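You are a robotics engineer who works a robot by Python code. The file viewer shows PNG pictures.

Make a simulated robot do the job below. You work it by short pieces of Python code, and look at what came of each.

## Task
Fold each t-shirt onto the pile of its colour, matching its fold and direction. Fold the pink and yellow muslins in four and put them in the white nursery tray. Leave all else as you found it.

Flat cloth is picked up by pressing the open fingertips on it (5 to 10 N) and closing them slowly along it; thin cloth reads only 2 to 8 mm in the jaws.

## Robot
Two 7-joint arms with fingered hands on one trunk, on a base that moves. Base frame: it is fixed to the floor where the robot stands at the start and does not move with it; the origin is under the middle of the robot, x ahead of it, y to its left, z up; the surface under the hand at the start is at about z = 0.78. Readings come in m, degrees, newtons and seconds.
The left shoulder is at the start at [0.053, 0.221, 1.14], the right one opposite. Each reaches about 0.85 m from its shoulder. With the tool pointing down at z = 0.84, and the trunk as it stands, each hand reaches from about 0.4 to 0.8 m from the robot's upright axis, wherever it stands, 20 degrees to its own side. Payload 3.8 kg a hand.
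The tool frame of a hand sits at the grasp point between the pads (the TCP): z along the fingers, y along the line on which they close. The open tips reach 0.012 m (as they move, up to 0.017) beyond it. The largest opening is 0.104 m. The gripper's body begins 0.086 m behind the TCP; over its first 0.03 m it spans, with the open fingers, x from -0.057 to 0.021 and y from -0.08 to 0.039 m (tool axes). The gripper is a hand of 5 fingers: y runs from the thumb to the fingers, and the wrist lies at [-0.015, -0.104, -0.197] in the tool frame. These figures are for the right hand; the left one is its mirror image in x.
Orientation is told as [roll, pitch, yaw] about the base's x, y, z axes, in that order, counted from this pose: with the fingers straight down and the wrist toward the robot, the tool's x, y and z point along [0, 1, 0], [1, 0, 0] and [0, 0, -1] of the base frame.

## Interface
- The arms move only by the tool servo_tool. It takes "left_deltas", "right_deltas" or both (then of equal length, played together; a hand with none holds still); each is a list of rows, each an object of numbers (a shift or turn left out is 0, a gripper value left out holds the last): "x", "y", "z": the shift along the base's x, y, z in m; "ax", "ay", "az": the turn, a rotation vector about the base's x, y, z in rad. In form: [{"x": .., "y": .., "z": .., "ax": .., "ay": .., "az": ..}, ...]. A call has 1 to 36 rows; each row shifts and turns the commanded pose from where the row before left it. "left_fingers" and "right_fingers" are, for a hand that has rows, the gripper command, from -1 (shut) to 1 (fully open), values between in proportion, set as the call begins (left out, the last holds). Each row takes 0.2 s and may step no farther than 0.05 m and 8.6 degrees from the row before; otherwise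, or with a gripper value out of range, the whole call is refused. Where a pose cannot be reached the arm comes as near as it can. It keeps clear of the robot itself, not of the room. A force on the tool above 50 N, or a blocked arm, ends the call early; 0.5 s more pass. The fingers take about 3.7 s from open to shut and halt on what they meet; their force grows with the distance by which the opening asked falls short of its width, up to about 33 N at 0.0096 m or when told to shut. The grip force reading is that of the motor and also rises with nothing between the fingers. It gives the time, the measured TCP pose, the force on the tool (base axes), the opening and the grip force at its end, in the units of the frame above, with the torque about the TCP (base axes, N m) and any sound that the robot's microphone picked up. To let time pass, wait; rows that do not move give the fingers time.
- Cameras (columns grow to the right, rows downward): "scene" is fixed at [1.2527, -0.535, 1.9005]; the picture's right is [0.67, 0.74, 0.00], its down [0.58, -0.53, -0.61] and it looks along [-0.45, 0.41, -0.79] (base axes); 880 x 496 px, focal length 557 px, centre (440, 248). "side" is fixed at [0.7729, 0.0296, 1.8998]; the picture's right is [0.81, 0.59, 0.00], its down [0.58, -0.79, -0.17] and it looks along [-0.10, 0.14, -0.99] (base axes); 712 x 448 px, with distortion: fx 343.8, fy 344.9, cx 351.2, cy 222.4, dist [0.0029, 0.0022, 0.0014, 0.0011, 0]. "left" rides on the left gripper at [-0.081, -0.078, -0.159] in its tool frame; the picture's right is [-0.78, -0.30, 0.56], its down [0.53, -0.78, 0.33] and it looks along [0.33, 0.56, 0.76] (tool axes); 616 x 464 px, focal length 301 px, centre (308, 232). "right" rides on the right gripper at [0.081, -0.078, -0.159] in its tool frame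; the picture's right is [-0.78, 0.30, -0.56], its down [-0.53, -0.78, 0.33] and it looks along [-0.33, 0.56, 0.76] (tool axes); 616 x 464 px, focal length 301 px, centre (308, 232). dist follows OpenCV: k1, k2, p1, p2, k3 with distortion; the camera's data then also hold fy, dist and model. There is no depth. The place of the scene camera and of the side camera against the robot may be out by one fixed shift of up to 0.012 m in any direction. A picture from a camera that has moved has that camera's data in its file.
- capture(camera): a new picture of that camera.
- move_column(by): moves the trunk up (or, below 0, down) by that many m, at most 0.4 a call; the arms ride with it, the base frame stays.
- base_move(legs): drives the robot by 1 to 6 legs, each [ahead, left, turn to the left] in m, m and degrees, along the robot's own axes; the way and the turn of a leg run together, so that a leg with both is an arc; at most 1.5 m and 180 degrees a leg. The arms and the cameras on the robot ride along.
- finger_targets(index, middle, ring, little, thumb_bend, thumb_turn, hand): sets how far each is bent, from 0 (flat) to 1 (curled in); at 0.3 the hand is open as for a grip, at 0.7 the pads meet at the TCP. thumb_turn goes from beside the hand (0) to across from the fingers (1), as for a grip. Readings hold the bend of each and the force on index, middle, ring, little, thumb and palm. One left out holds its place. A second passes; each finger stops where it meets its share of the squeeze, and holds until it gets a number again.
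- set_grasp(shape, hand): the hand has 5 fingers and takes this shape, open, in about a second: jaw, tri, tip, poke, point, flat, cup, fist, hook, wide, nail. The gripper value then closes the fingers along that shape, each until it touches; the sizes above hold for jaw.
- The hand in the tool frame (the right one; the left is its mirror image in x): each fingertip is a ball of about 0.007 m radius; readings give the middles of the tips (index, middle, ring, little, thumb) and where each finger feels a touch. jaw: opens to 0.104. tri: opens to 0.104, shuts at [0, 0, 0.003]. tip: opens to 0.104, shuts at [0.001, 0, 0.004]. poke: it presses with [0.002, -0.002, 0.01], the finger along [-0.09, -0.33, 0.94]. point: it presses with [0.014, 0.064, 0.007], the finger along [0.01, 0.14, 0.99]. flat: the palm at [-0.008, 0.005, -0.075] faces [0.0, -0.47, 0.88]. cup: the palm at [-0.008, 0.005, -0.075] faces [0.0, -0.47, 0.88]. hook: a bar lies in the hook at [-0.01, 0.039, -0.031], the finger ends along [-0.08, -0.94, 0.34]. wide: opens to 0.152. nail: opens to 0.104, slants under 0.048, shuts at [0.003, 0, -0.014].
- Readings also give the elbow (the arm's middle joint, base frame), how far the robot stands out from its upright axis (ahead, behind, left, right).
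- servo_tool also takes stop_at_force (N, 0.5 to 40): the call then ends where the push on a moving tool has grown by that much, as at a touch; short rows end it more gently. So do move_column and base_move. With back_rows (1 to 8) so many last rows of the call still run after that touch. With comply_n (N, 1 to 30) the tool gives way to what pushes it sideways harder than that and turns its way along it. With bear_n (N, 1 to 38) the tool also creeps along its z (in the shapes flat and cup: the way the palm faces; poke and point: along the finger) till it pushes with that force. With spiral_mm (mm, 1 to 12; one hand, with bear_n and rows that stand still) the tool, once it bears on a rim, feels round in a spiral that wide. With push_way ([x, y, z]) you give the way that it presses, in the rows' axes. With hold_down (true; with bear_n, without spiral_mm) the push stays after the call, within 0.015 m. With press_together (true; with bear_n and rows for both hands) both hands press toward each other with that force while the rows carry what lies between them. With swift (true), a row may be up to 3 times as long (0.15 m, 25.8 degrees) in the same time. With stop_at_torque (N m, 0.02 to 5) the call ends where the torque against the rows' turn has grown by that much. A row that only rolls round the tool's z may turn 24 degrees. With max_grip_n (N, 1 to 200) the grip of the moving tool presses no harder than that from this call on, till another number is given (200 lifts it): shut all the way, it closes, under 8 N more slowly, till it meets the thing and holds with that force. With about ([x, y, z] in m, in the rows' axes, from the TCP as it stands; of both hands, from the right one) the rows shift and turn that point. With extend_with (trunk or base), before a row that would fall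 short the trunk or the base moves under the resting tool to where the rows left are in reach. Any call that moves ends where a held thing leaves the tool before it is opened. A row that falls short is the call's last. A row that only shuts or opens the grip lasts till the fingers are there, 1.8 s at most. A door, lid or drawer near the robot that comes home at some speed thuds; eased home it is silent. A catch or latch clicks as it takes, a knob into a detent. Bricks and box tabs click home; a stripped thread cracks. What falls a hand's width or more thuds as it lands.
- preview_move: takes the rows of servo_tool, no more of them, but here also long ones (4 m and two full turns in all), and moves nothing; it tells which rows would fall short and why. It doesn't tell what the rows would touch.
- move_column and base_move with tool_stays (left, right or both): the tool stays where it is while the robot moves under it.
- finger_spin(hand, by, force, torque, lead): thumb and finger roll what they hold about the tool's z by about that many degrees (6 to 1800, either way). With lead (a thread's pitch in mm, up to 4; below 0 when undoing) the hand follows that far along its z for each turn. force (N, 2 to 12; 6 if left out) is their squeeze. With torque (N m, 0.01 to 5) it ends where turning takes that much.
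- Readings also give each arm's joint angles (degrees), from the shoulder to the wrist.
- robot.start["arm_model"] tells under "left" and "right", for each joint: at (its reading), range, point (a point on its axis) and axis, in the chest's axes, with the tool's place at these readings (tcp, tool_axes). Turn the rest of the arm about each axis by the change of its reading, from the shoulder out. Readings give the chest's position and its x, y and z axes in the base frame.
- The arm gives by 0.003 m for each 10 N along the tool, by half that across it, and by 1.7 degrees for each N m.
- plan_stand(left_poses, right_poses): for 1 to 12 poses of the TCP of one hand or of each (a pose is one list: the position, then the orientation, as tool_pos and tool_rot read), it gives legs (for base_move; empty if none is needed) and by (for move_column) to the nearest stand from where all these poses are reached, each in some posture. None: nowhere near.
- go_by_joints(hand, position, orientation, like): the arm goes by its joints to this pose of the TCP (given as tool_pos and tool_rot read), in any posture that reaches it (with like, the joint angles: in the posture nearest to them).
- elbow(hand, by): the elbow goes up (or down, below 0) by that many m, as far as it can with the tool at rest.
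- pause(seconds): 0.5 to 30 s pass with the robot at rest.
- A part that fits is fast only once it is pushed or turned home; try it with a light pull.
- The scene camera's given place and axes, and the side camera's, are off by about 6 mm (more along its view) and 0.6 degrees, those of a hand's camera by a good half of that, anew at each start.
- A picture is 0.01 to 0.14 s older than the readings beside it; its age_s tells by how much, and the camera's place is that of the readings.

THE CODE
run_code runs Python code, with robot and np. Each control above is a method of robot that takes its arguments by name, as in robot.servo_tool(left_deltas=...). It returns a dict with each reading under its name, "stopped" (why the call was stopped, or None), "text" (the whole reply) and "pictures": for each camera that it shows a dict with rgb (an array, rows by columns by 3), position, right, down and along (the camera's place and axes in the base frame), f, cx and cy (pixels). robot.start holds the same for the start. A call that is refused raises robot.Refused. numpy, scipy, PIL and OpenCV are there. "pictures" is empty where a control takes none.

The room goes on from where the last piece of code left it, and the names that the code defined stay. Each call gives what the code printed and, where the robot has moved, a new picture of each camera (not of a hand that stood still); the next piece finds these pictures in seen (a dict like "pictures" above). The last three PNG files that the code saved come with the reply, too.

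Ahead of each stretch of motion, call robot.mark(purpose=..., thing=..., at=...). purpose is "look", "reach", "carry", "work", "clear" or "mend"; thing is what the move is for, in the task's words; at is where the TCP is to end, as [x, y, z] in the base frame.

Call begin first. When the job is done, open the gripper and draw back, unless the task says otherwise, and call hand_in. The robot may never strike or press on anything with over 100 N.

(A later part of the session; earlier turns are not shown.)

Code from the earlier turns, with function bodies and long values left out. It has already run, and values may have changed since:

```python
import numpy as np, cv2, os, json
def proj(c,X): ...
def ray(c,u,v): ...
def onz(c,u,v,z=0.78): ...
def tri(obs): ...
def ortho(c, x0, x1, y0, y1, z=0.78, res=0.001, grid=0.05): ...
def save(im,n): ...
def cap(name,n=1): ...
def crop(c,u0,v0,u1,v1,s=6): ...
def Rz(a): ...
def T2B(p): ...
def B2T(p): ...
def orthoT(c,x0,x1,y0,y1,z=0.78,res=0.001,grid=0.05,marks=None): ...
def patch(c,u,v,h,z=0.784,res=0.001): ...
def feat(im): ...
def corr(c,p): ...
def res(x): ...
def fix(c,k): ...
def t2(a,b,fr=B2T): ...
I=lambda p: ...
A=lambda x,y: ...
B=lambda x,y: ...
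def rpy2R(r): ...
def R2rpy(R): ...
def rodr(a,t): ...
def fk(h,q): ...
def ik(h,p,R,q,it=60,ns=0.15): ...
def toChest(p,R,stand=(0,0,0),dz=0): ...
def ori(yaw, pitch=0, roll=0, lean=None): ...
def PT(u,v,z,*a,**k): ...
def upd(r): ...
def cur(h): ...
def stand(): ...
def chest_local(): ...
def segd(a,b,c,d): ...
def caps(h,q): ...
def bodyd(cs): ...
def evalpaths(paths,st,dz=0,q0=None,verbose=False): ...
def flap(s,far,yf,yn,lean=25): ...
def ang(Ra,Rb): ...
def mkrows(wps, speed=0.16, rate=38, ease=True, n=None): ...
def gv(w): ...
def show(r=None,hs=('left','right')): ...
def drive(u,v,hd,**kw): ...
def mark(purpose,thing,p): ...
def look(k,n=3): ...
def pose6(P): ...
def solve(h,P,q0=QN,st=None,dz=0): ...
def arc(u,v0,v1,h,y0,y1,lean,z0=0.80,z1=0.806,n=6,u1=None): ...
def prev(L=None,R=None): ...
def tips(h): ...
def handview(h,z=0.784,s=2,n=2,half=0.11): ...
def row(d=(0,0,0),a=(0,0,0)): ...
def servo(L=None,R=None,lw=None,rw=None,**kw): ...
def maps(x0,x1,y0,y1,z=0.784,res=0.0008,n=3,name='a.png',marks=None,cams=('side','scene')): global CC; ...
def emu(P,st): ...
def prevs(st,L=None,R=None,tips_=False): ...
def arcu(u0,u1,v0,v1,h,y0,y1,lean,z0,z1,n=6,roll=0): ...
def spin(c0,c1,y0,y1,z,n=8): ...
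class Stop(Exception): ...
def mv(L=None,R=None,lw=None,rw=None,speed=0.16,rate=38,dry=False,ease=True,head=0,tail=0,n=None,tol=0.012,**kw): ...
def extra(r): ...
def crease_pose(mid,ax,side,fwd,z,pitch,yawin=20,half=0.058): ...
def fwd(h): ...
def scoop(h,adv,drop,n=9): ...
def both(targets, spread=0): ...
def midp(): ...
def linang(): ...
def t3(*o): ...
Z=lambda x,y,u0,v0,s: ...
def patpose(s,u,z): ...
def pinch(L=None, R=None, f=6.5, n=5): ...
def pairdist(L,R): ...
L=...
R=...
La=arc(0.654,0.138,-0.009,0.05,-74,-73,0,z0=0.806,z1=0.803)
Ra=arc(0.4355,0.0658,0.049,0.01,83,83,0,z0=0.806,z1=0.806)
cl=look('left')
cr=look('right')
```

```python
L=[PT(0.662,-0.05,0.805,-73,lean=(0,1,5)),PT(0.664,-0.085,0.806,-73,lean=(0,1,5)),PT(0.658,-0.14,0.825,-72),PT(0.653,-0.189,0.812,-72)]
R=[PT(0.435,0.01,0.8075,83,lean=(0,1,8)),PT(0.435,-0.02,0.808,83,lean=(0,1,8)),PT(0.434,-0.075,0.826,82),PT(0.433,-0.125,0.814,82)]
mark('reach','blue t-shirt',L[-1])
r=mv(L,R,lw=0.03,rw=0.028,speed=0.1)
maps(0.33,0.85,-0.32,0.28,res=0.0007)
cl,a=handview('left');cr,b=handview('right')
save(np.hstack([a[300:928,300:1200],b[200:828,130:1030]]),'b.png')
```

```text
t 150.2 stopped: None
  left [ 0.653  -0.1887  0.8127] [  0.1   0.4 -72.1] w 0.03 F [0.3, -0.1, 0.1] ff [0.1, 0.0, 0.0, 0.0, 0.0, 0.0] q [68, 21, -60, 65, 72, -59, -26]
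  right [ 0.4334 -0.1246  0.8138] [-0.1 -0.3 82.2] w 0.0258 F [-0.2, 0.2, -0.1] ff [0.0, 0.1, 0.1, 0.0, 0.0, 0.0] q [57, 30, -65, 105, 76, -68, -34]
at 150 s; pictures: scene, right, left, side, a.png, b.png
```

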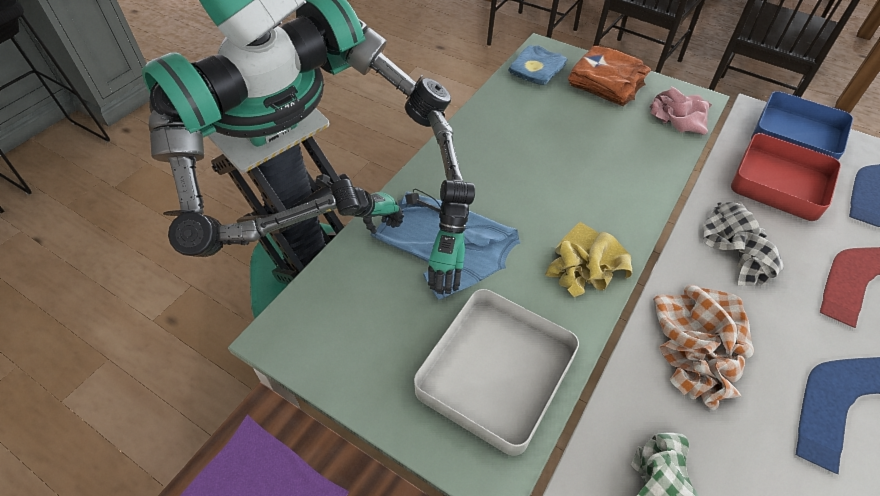

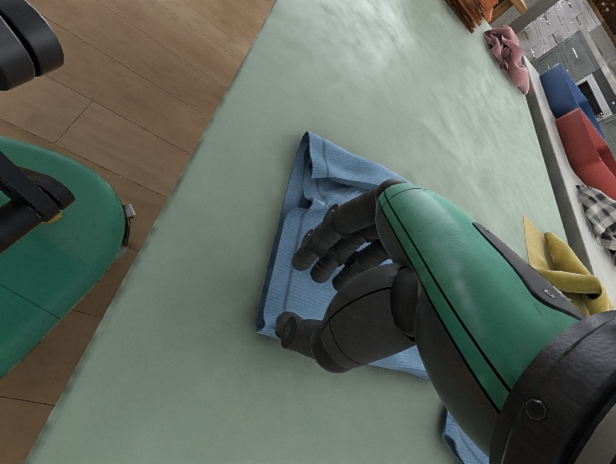

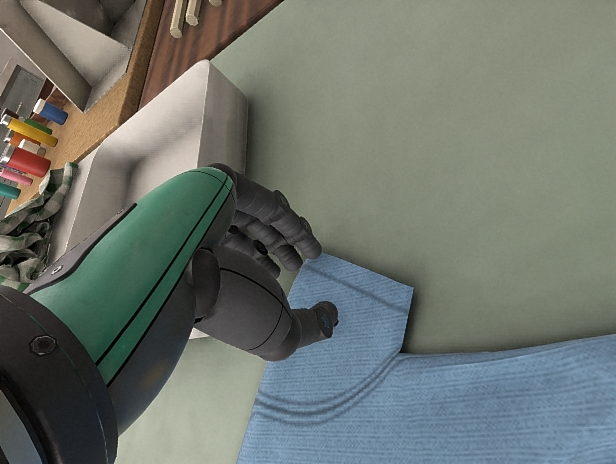

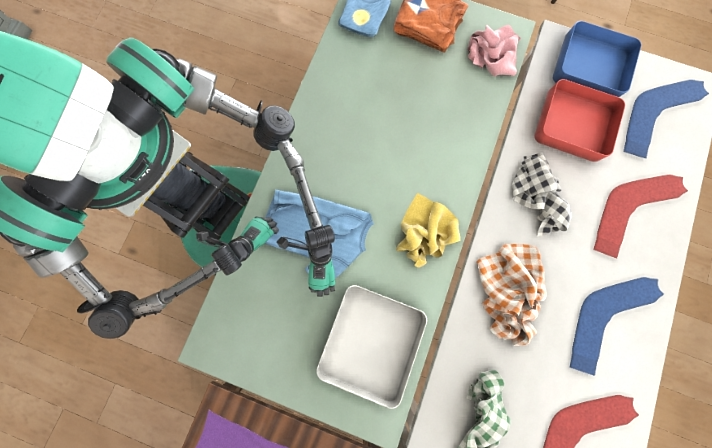

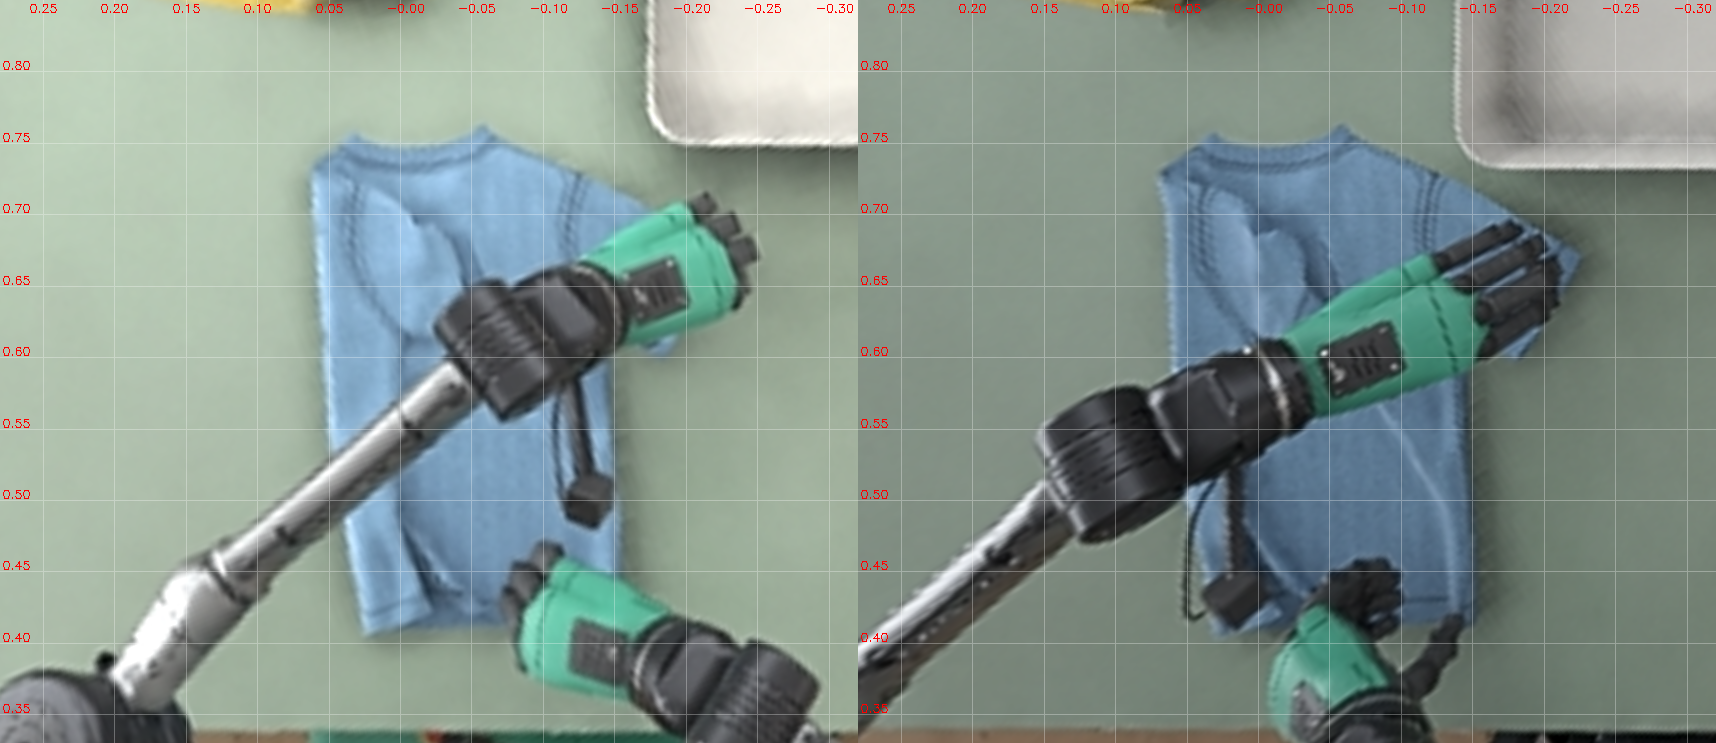

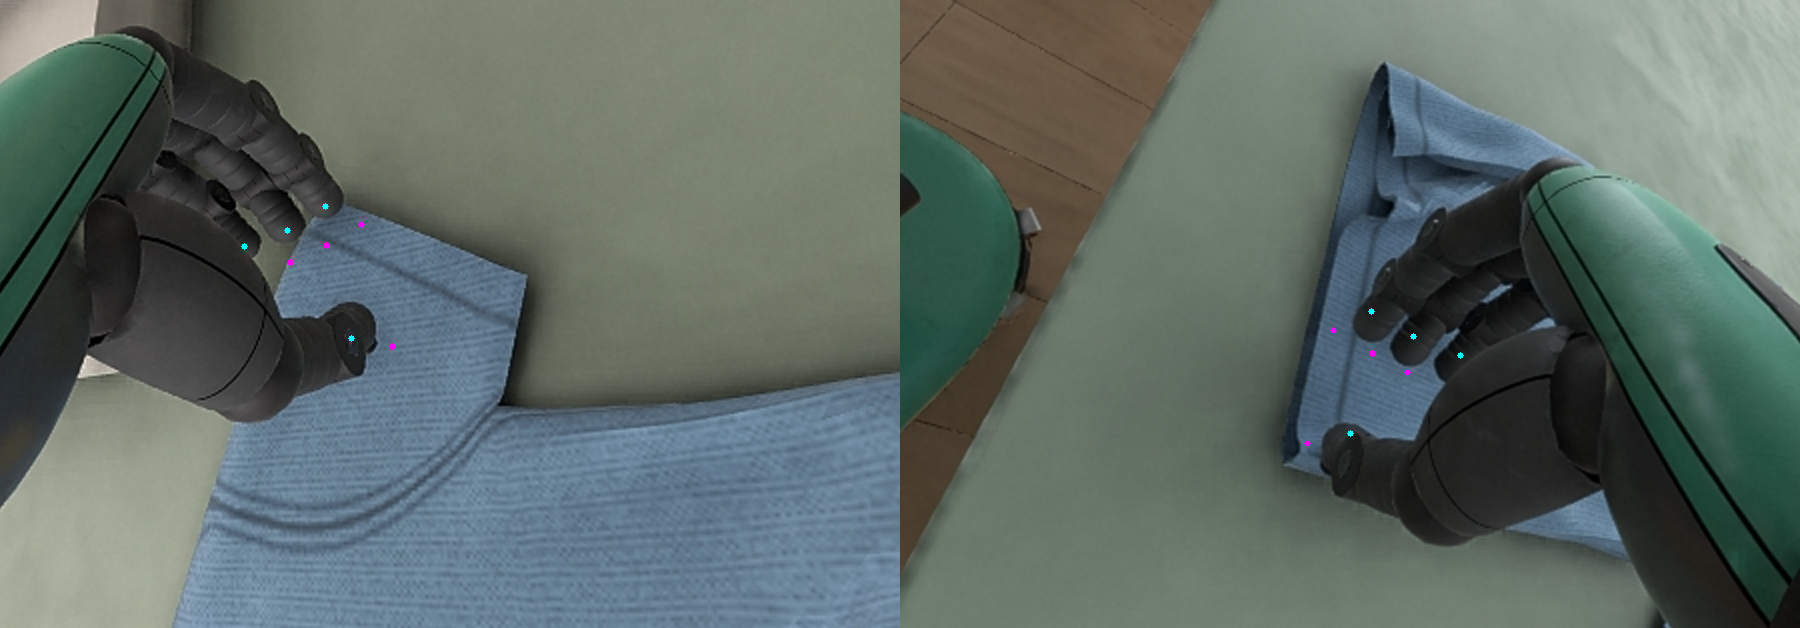

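```python
mark('reach','blue t-shirt',[0.648,-0.175,0.794])
r=pinch(((0,-0.001,-0.014),-1),((0.005,-0.004,-0.013),1),n=4)
maps(0.33,0.85,-0.32,0.28,res=0.0007)
cl=look('left');cr=look('right')
save(np.hstack([crop(cl,240,170,480,390,4),crop(cr,200,140,440,360,4)]),'b.png')
```

```text
t 151.5 stopped: None
  left [ 0.6528 -0.1907  0.7923] [  0.1   0.1 -72. ] w 0.0302 F [-0.8, -0.5, 4.8] ff [0.0, 0.1, 0.0, 0.0, 0.0, 0.1] q [67, 20, -60, 62, 72, -57, -28]
  right [ 0.438  -0.1278  0.7971] [-0.3 -0.5 82.2] w 0.0269 F [0.3, -0.1, 8.9] ff [0.0, 0.1, 0.0, 0.0, 0.1, 0.1] q [56, 29, -65, 102, 76, -66, -37]
t 153.4 stopped: None
  left [ 0.6483 -0.1776  0.7928] [  0.2  -0.1 -72.1] w 0.0 F [0.5, -1.6, 7.5] ff [0.0, 0.0, 0.0, 0.0, 0.0, 0.0] q [65, 23, -60, 66, 72, -57, -28]
  right [ 0.4395 -0.1153  0.7977] [-0.2 -0.3 82.2] w 0.0 F [-0.4, -0.8, 6.3] ff [0.0, 0.1, 0.0, 0.0, 0.0, 0.0] q [56, 27, -66, 102, 75, -67, -36]
at 154 s; pictures: scene, right, left, side, a.png, b.png
```

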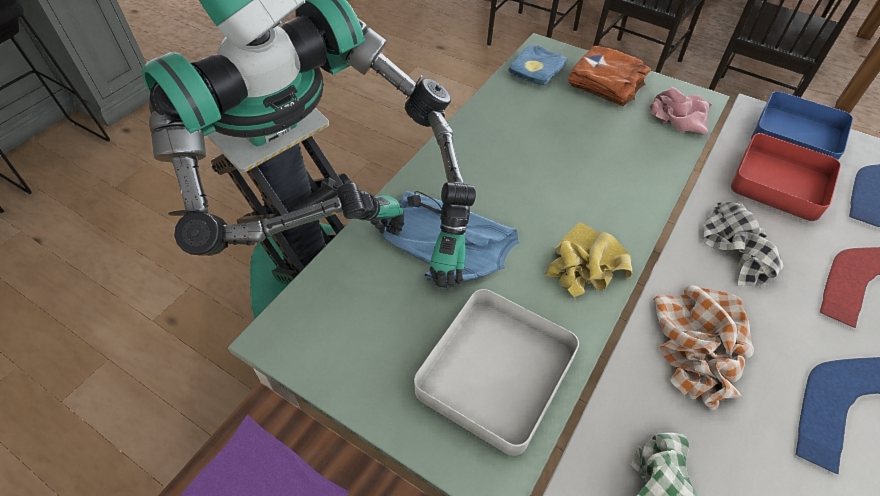

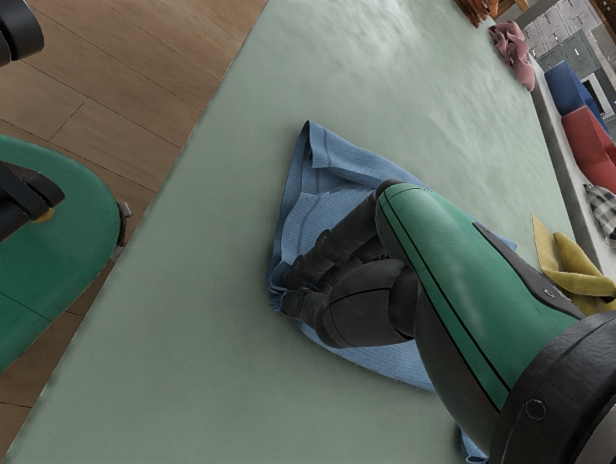

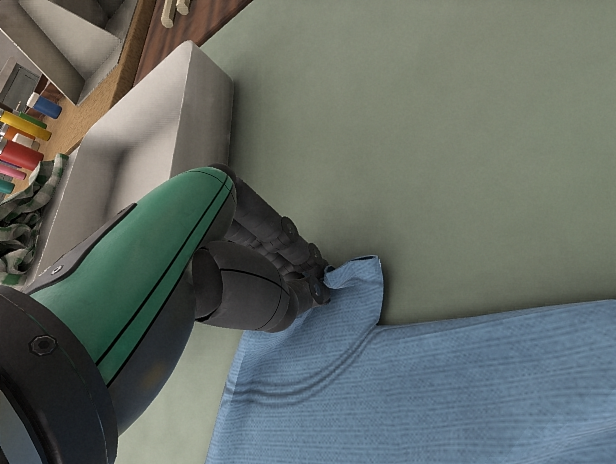

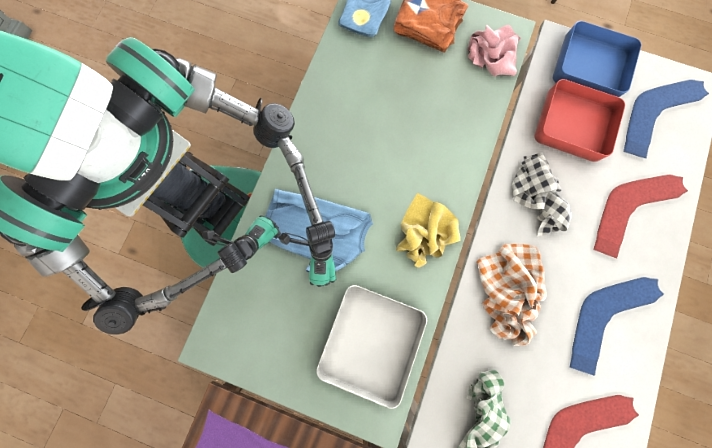

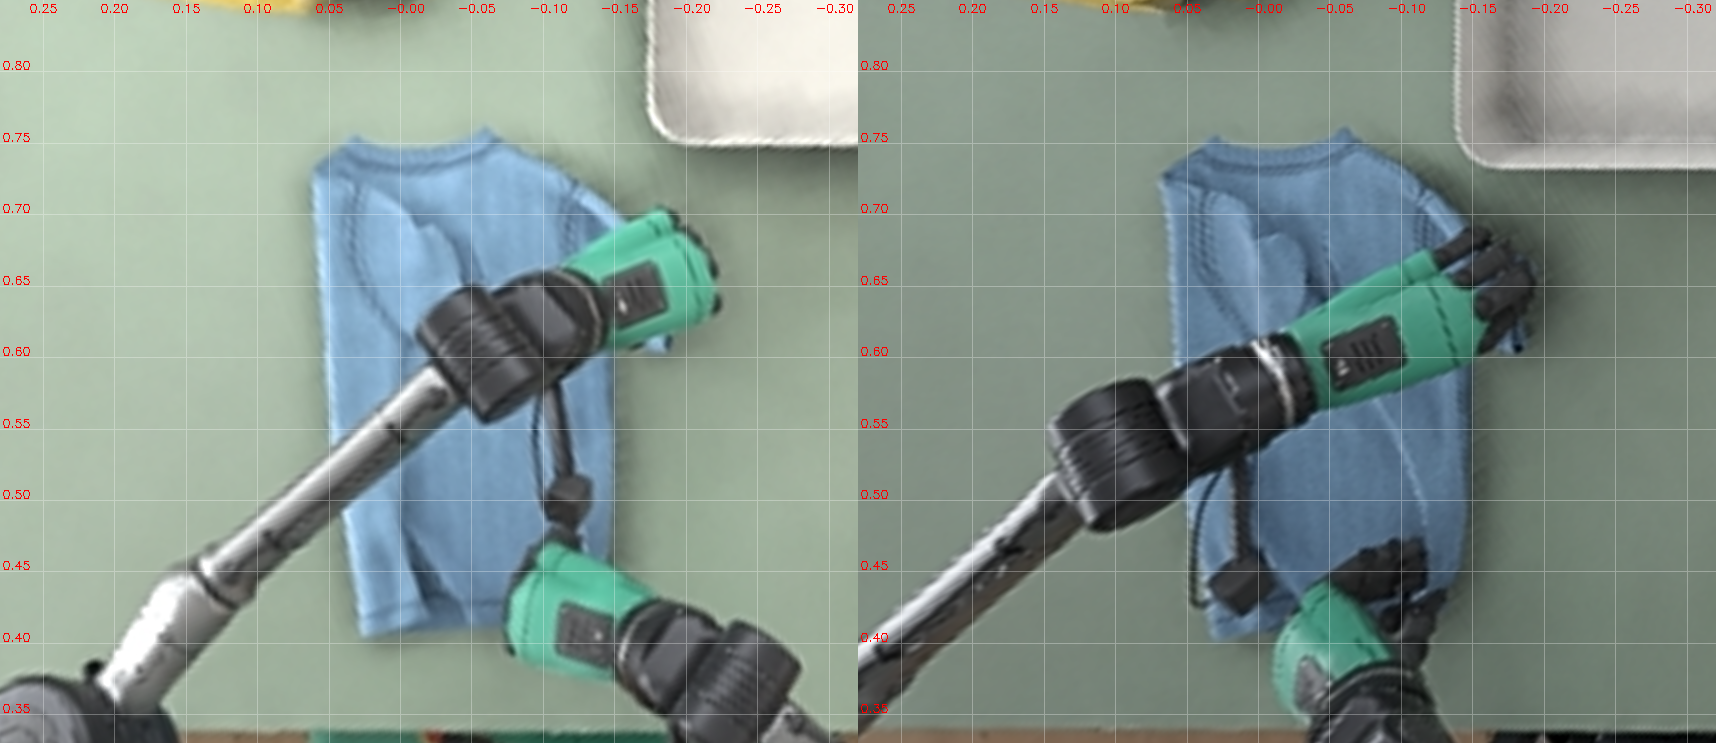

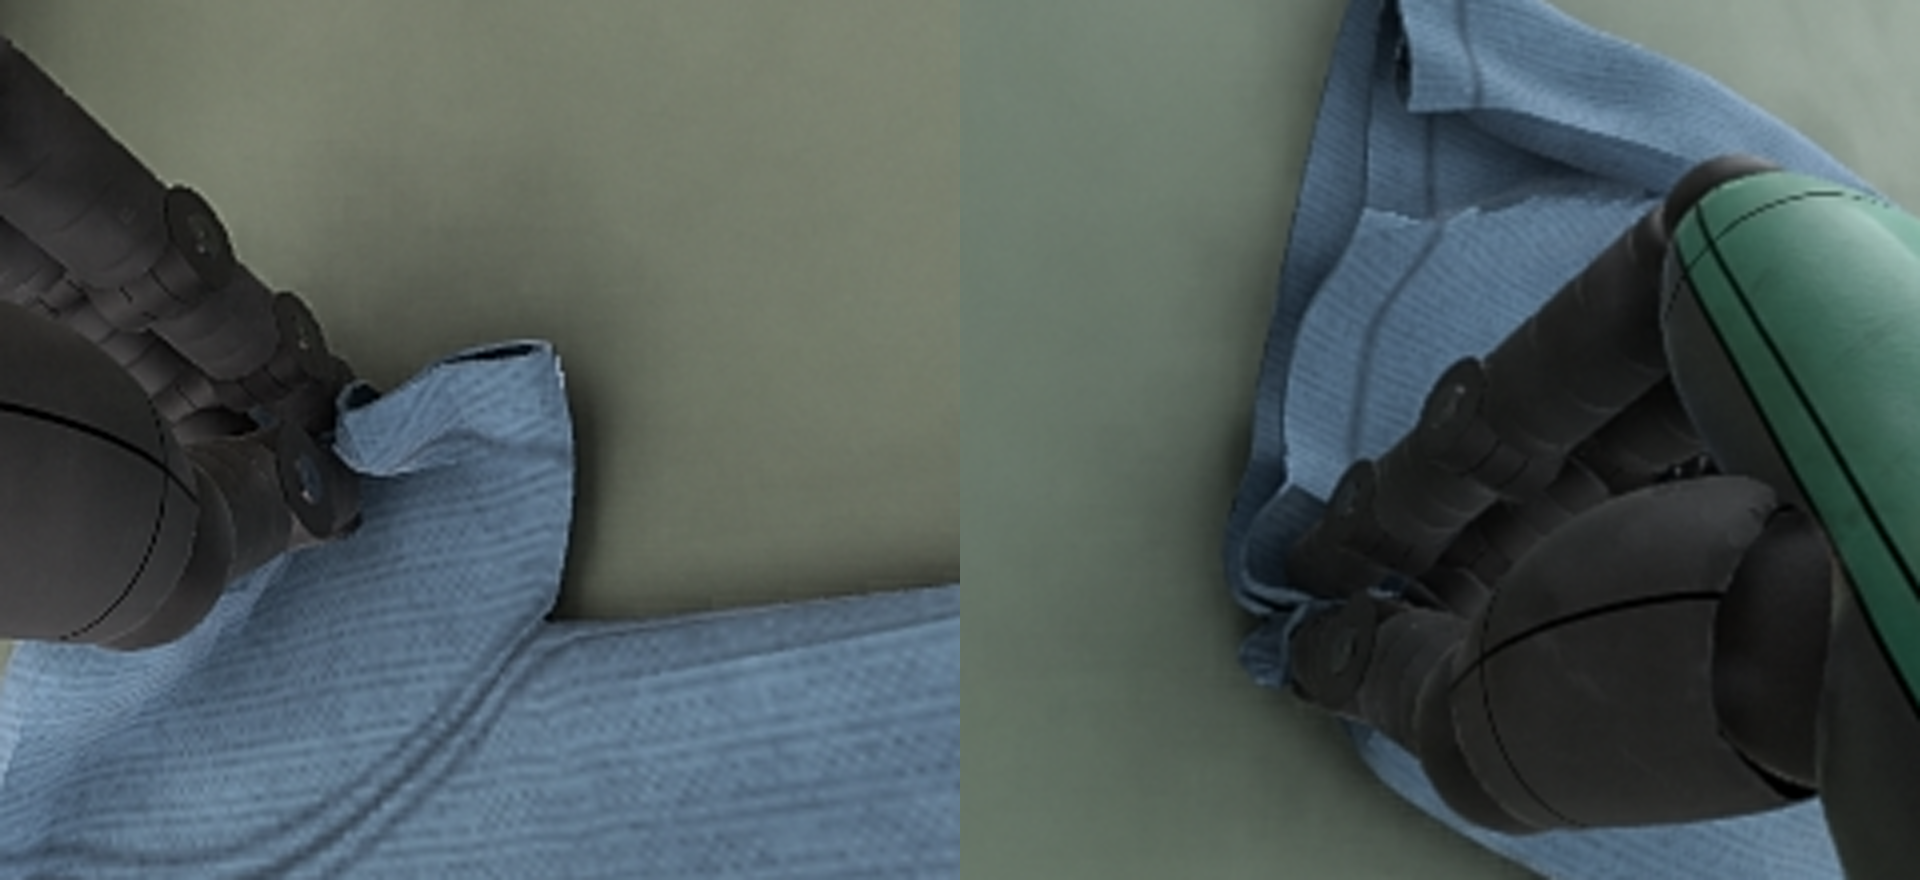

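```python
La=arc(0.6483,-0.1776,-0.027,0.055,-72,-82,50,z0=0.7928,z1=0.820)
Ra=arc(0.4395,-0.1153,-0.087,0.018,82,88,32,z0=0.7977,z1=0.811,u1=0.438)
mark('work','blue t-shirt',La[-1])
r=mv(La,Ra,speed=0.1,rate=30)
maps(0.33,0.85,-0.25,0.2,res=0.0006)
cl=look('left');cr=look('right')
save(np.hstack([crop(cl,240,170,480,390,4),crop(cr,200,170,440,390,4)]),'b.png')
```

```text
t 156.9 stopped: None
  left [ 0.6486 -0.0247  0.8153] [ -9.5 -48.8 -77.8] w 0.0 F [-0.7, 0.4, -0.1] ff [0.1, 0.0, 0.0, 0.0, 0.0, 0.0] q [41, 32, -22, 53, 127, -75, -93]
  right [ 0.4384 -0.0868  0.8082] [-1.3 32.  87.6] w 0.0 F [0.0, 0.1, 0.3] ff [0.0, 0.0, 0.0, 0.1, 0.1, 0.1] q [71, 5, -80, 88, 64, -91, -23]
at 157 s; pictures: scene, right, left, side, a.png, b.png
```

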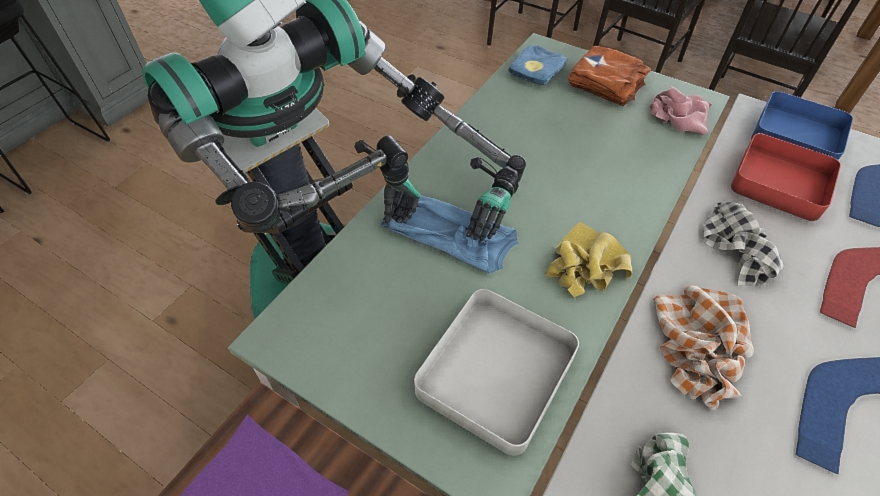

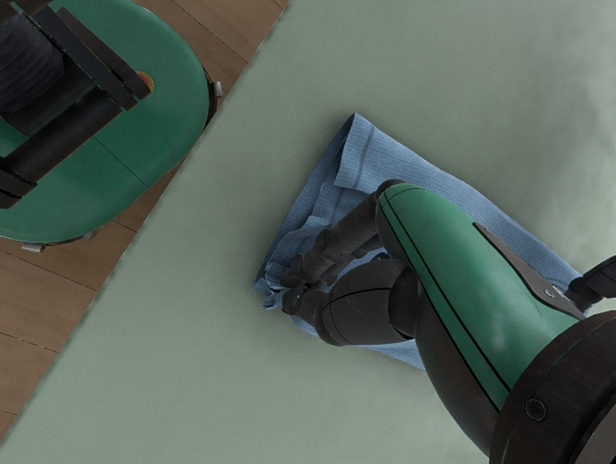

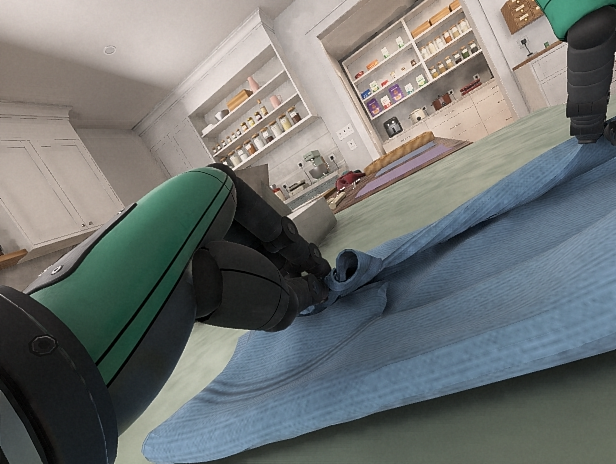

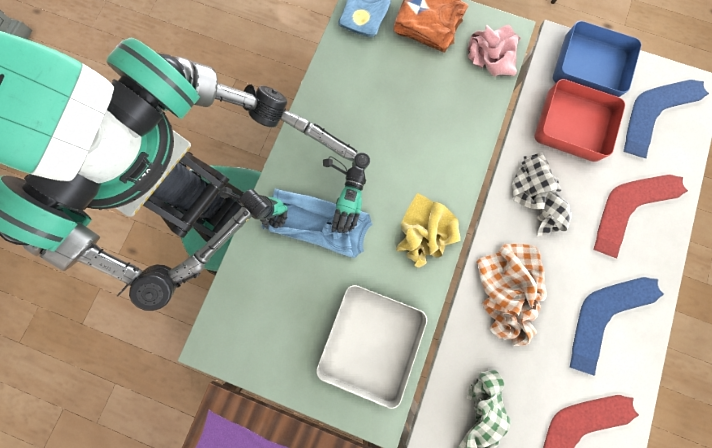

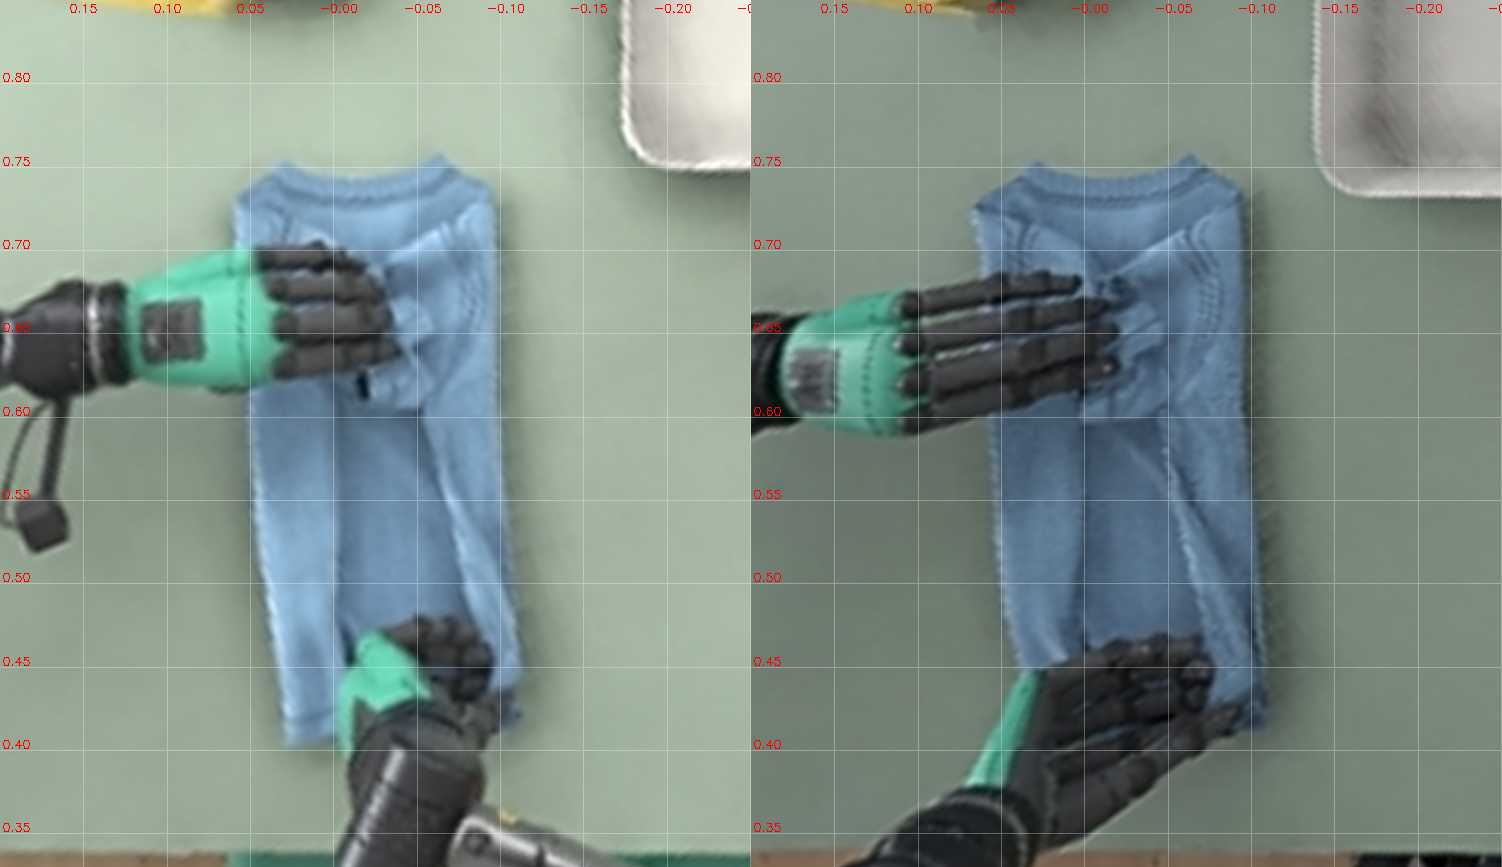

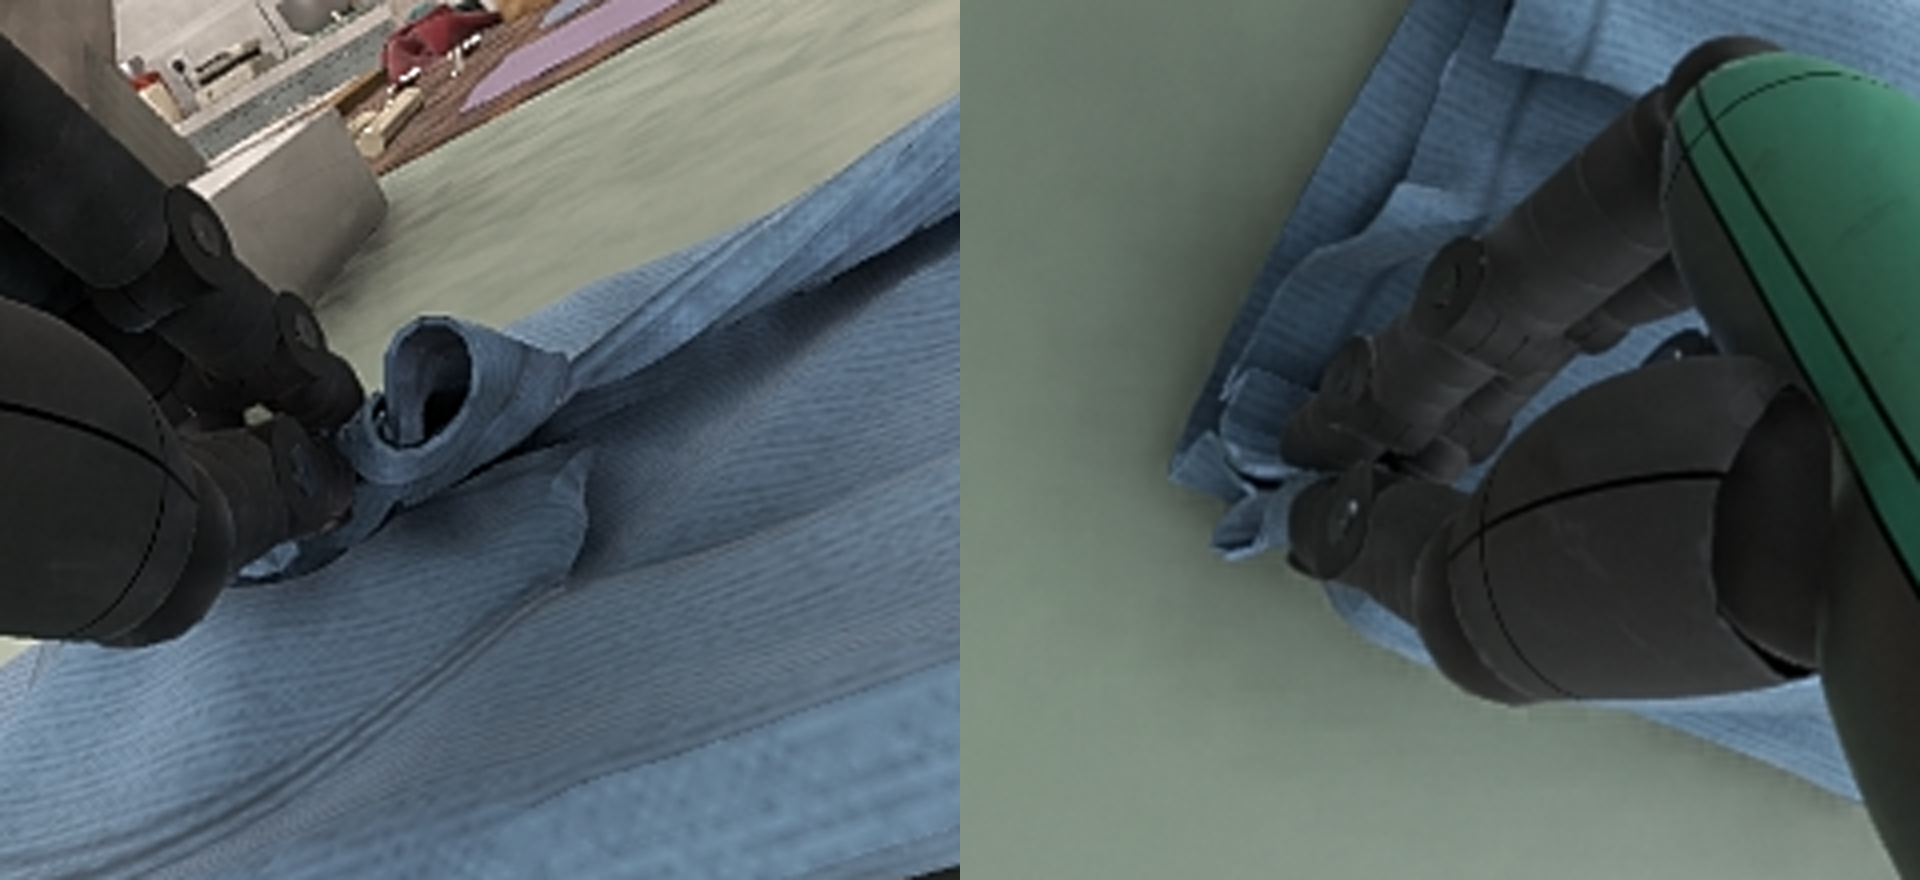

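```python
r=mv([PT(0.6486,-0.019,0.815,-82,lean=(0,1,52))],[PT(0.438,-0.074,0.809,88,lean=(0,1,34))],n=3)
mark('clear','blue t-shirt',[0.65,0.03,0.83])
L=[PT(0.6486,-0.008,0.819,-82,lean=(0,1,50)),PT(0.65,0.025,0.828,-80,lean=(0,1,36))]
R=[PT(0.439,-0.078,0.811,88,lean=(0,1,20)),PT(0.44,-0.072,0.812,87,lean=(0,1,4))]
r=mv(L,R,lw=0.02,rw=0.04,speed=0.06,rate=30,head=1)
maps(0.33,0.85,-0.25,0.2,res=0.0006)
cl=look('left');cr=look('right')
save(np.hstack([crop(cl,240,150,480,370,4),crop(cr,200,170,440,390,4)]),'b.png')
```

```text
t 158.0 stopped: None
  left [ 0.6485 -0.0186  0.815 ] [-10.2 -51.3 -77.2] w 0.0 F [-0.8, 0.2, -0.2] ff [0.0, 0.0, 0.0, 0.0, 0.0, 0.0] q [41, 31, -21, 50, 129, -77, -95]
  right [ 0.438  -0.0743  0.8096] [-1.1 34.  87.6] w 0.0 F [0.0, 0.3, 0.1] ff [0.0, 0.0, 0.0, 0.0, 0.0, 0.0] q [72, 1, -81, 86, 63, -92, -22]
t 161.1 stopped: None
  left [0.6504 0.0245 0.827 ] [ -6.9 -35.7 -77.9] w 0.0213 F [-0.4, -0.1, -0.4] ff [0.1, 0.0, 0.0, 0.0, 0.0, 0.0] q [40, 42, -24, 64, 120, -71, -82]
  right [ 0.4398 -0.0722  0.8113] [-0.3  3.9 86.8] w 0.04 F [0.2, 0.2, 0.0] ff [0.1, 0.1, 0.0, 0.0, 0.0, 0.0] q [60, 18, -68, 98, 72, -73, -33]
at 161 s; pictures: scene, right, left, side, a.png, b.png
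```

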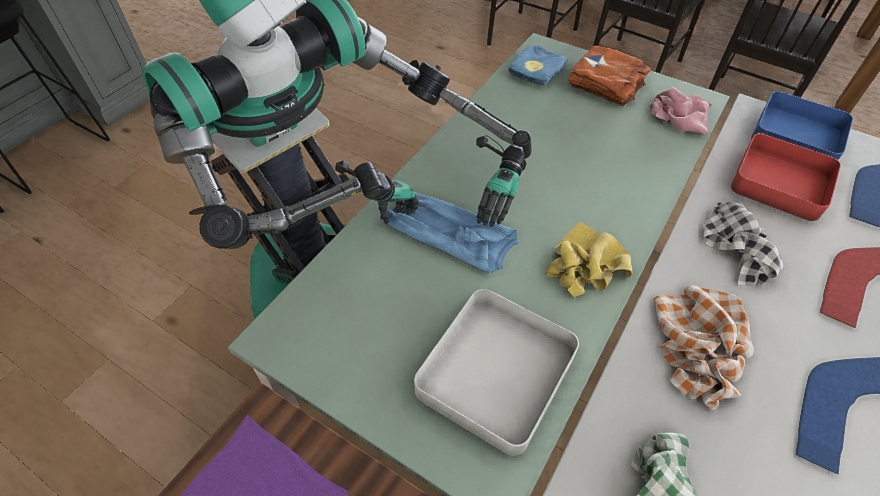

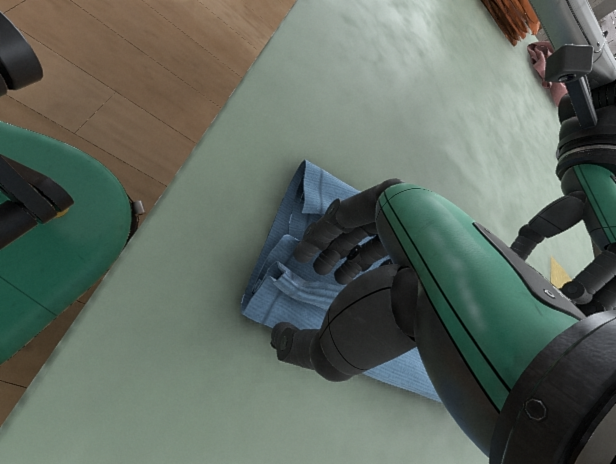

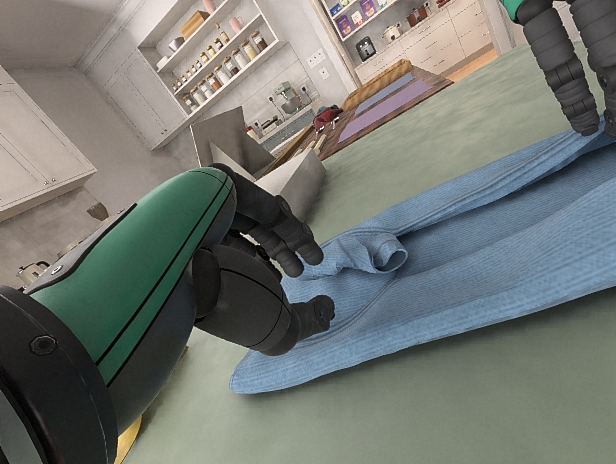

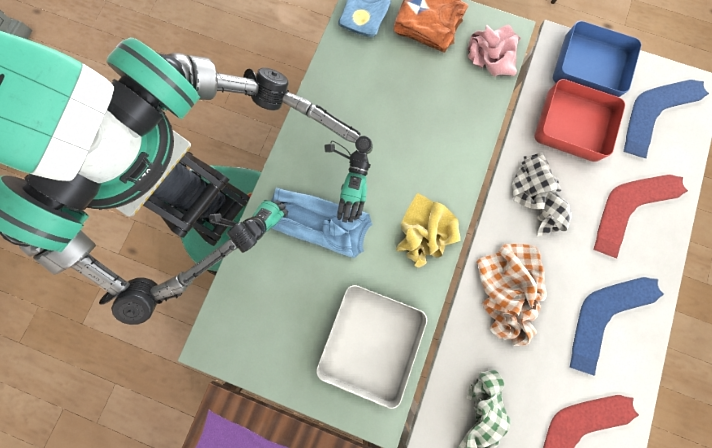

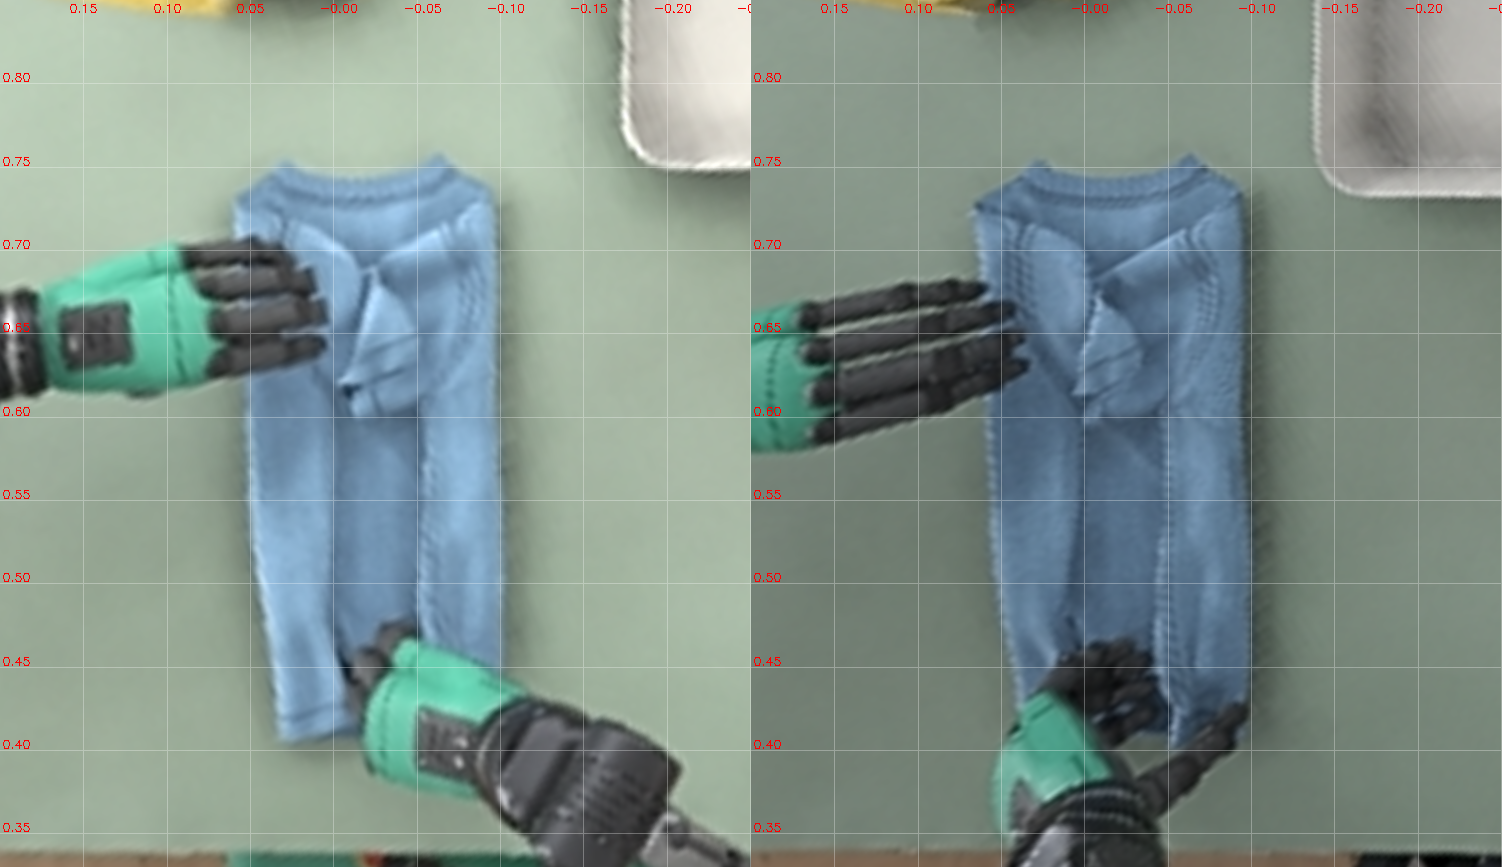

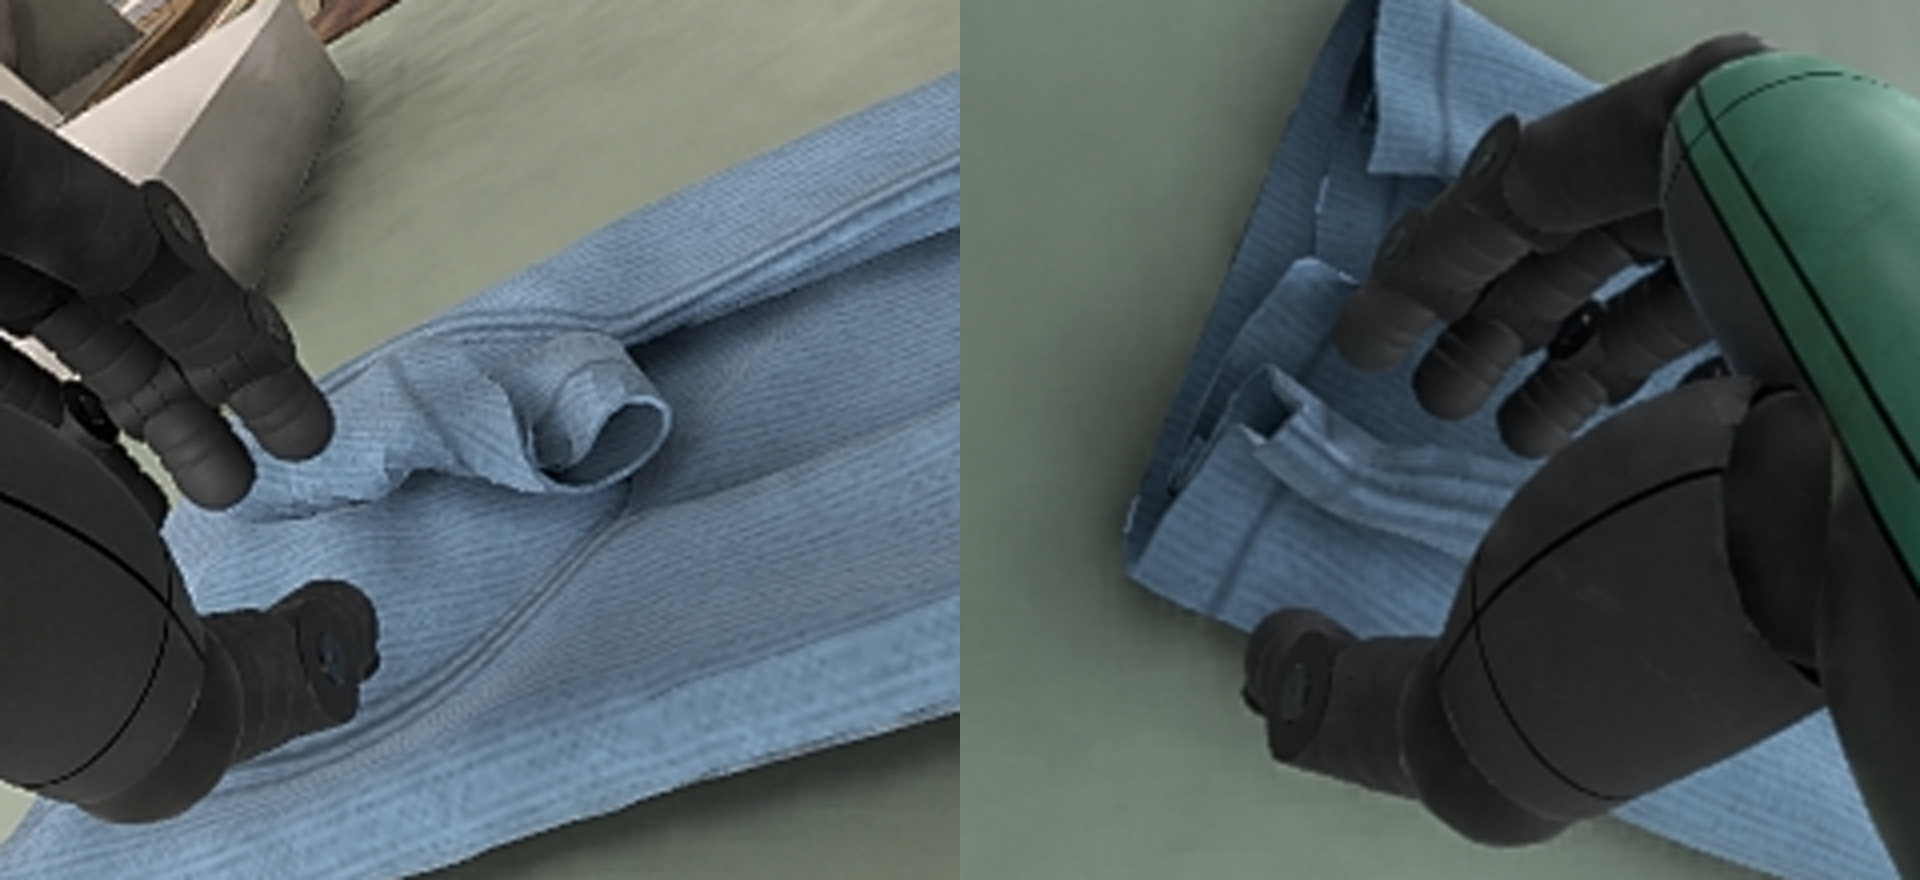

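```python
show()
maps(0.33,1.06,-0.30,0.30,0.785,0.0008)
import inspect
```

```text
left [0.6504 0.0245 0.827 ] [ -6.9 -35.7 -77.9] w 0.0213 F [-0.4, -0.1, -0.4] ff [0.1, 0.0, 0.0, 0.0, 0.0, 0.0] q [40, 42, -24, 64, 120, -71, -82]
  right [ 0.4398 -0.0722  0.8113] [-0.3  3.9 86.8] w 0.04 F [0.2, 0.2, 0.0] ff [0.1, 0.1, 0.0, 0.0, 0.0, 0.0] q [60, 18, -68, 98, 72, -73, -33]
at 161 s; pictures: a.png
```

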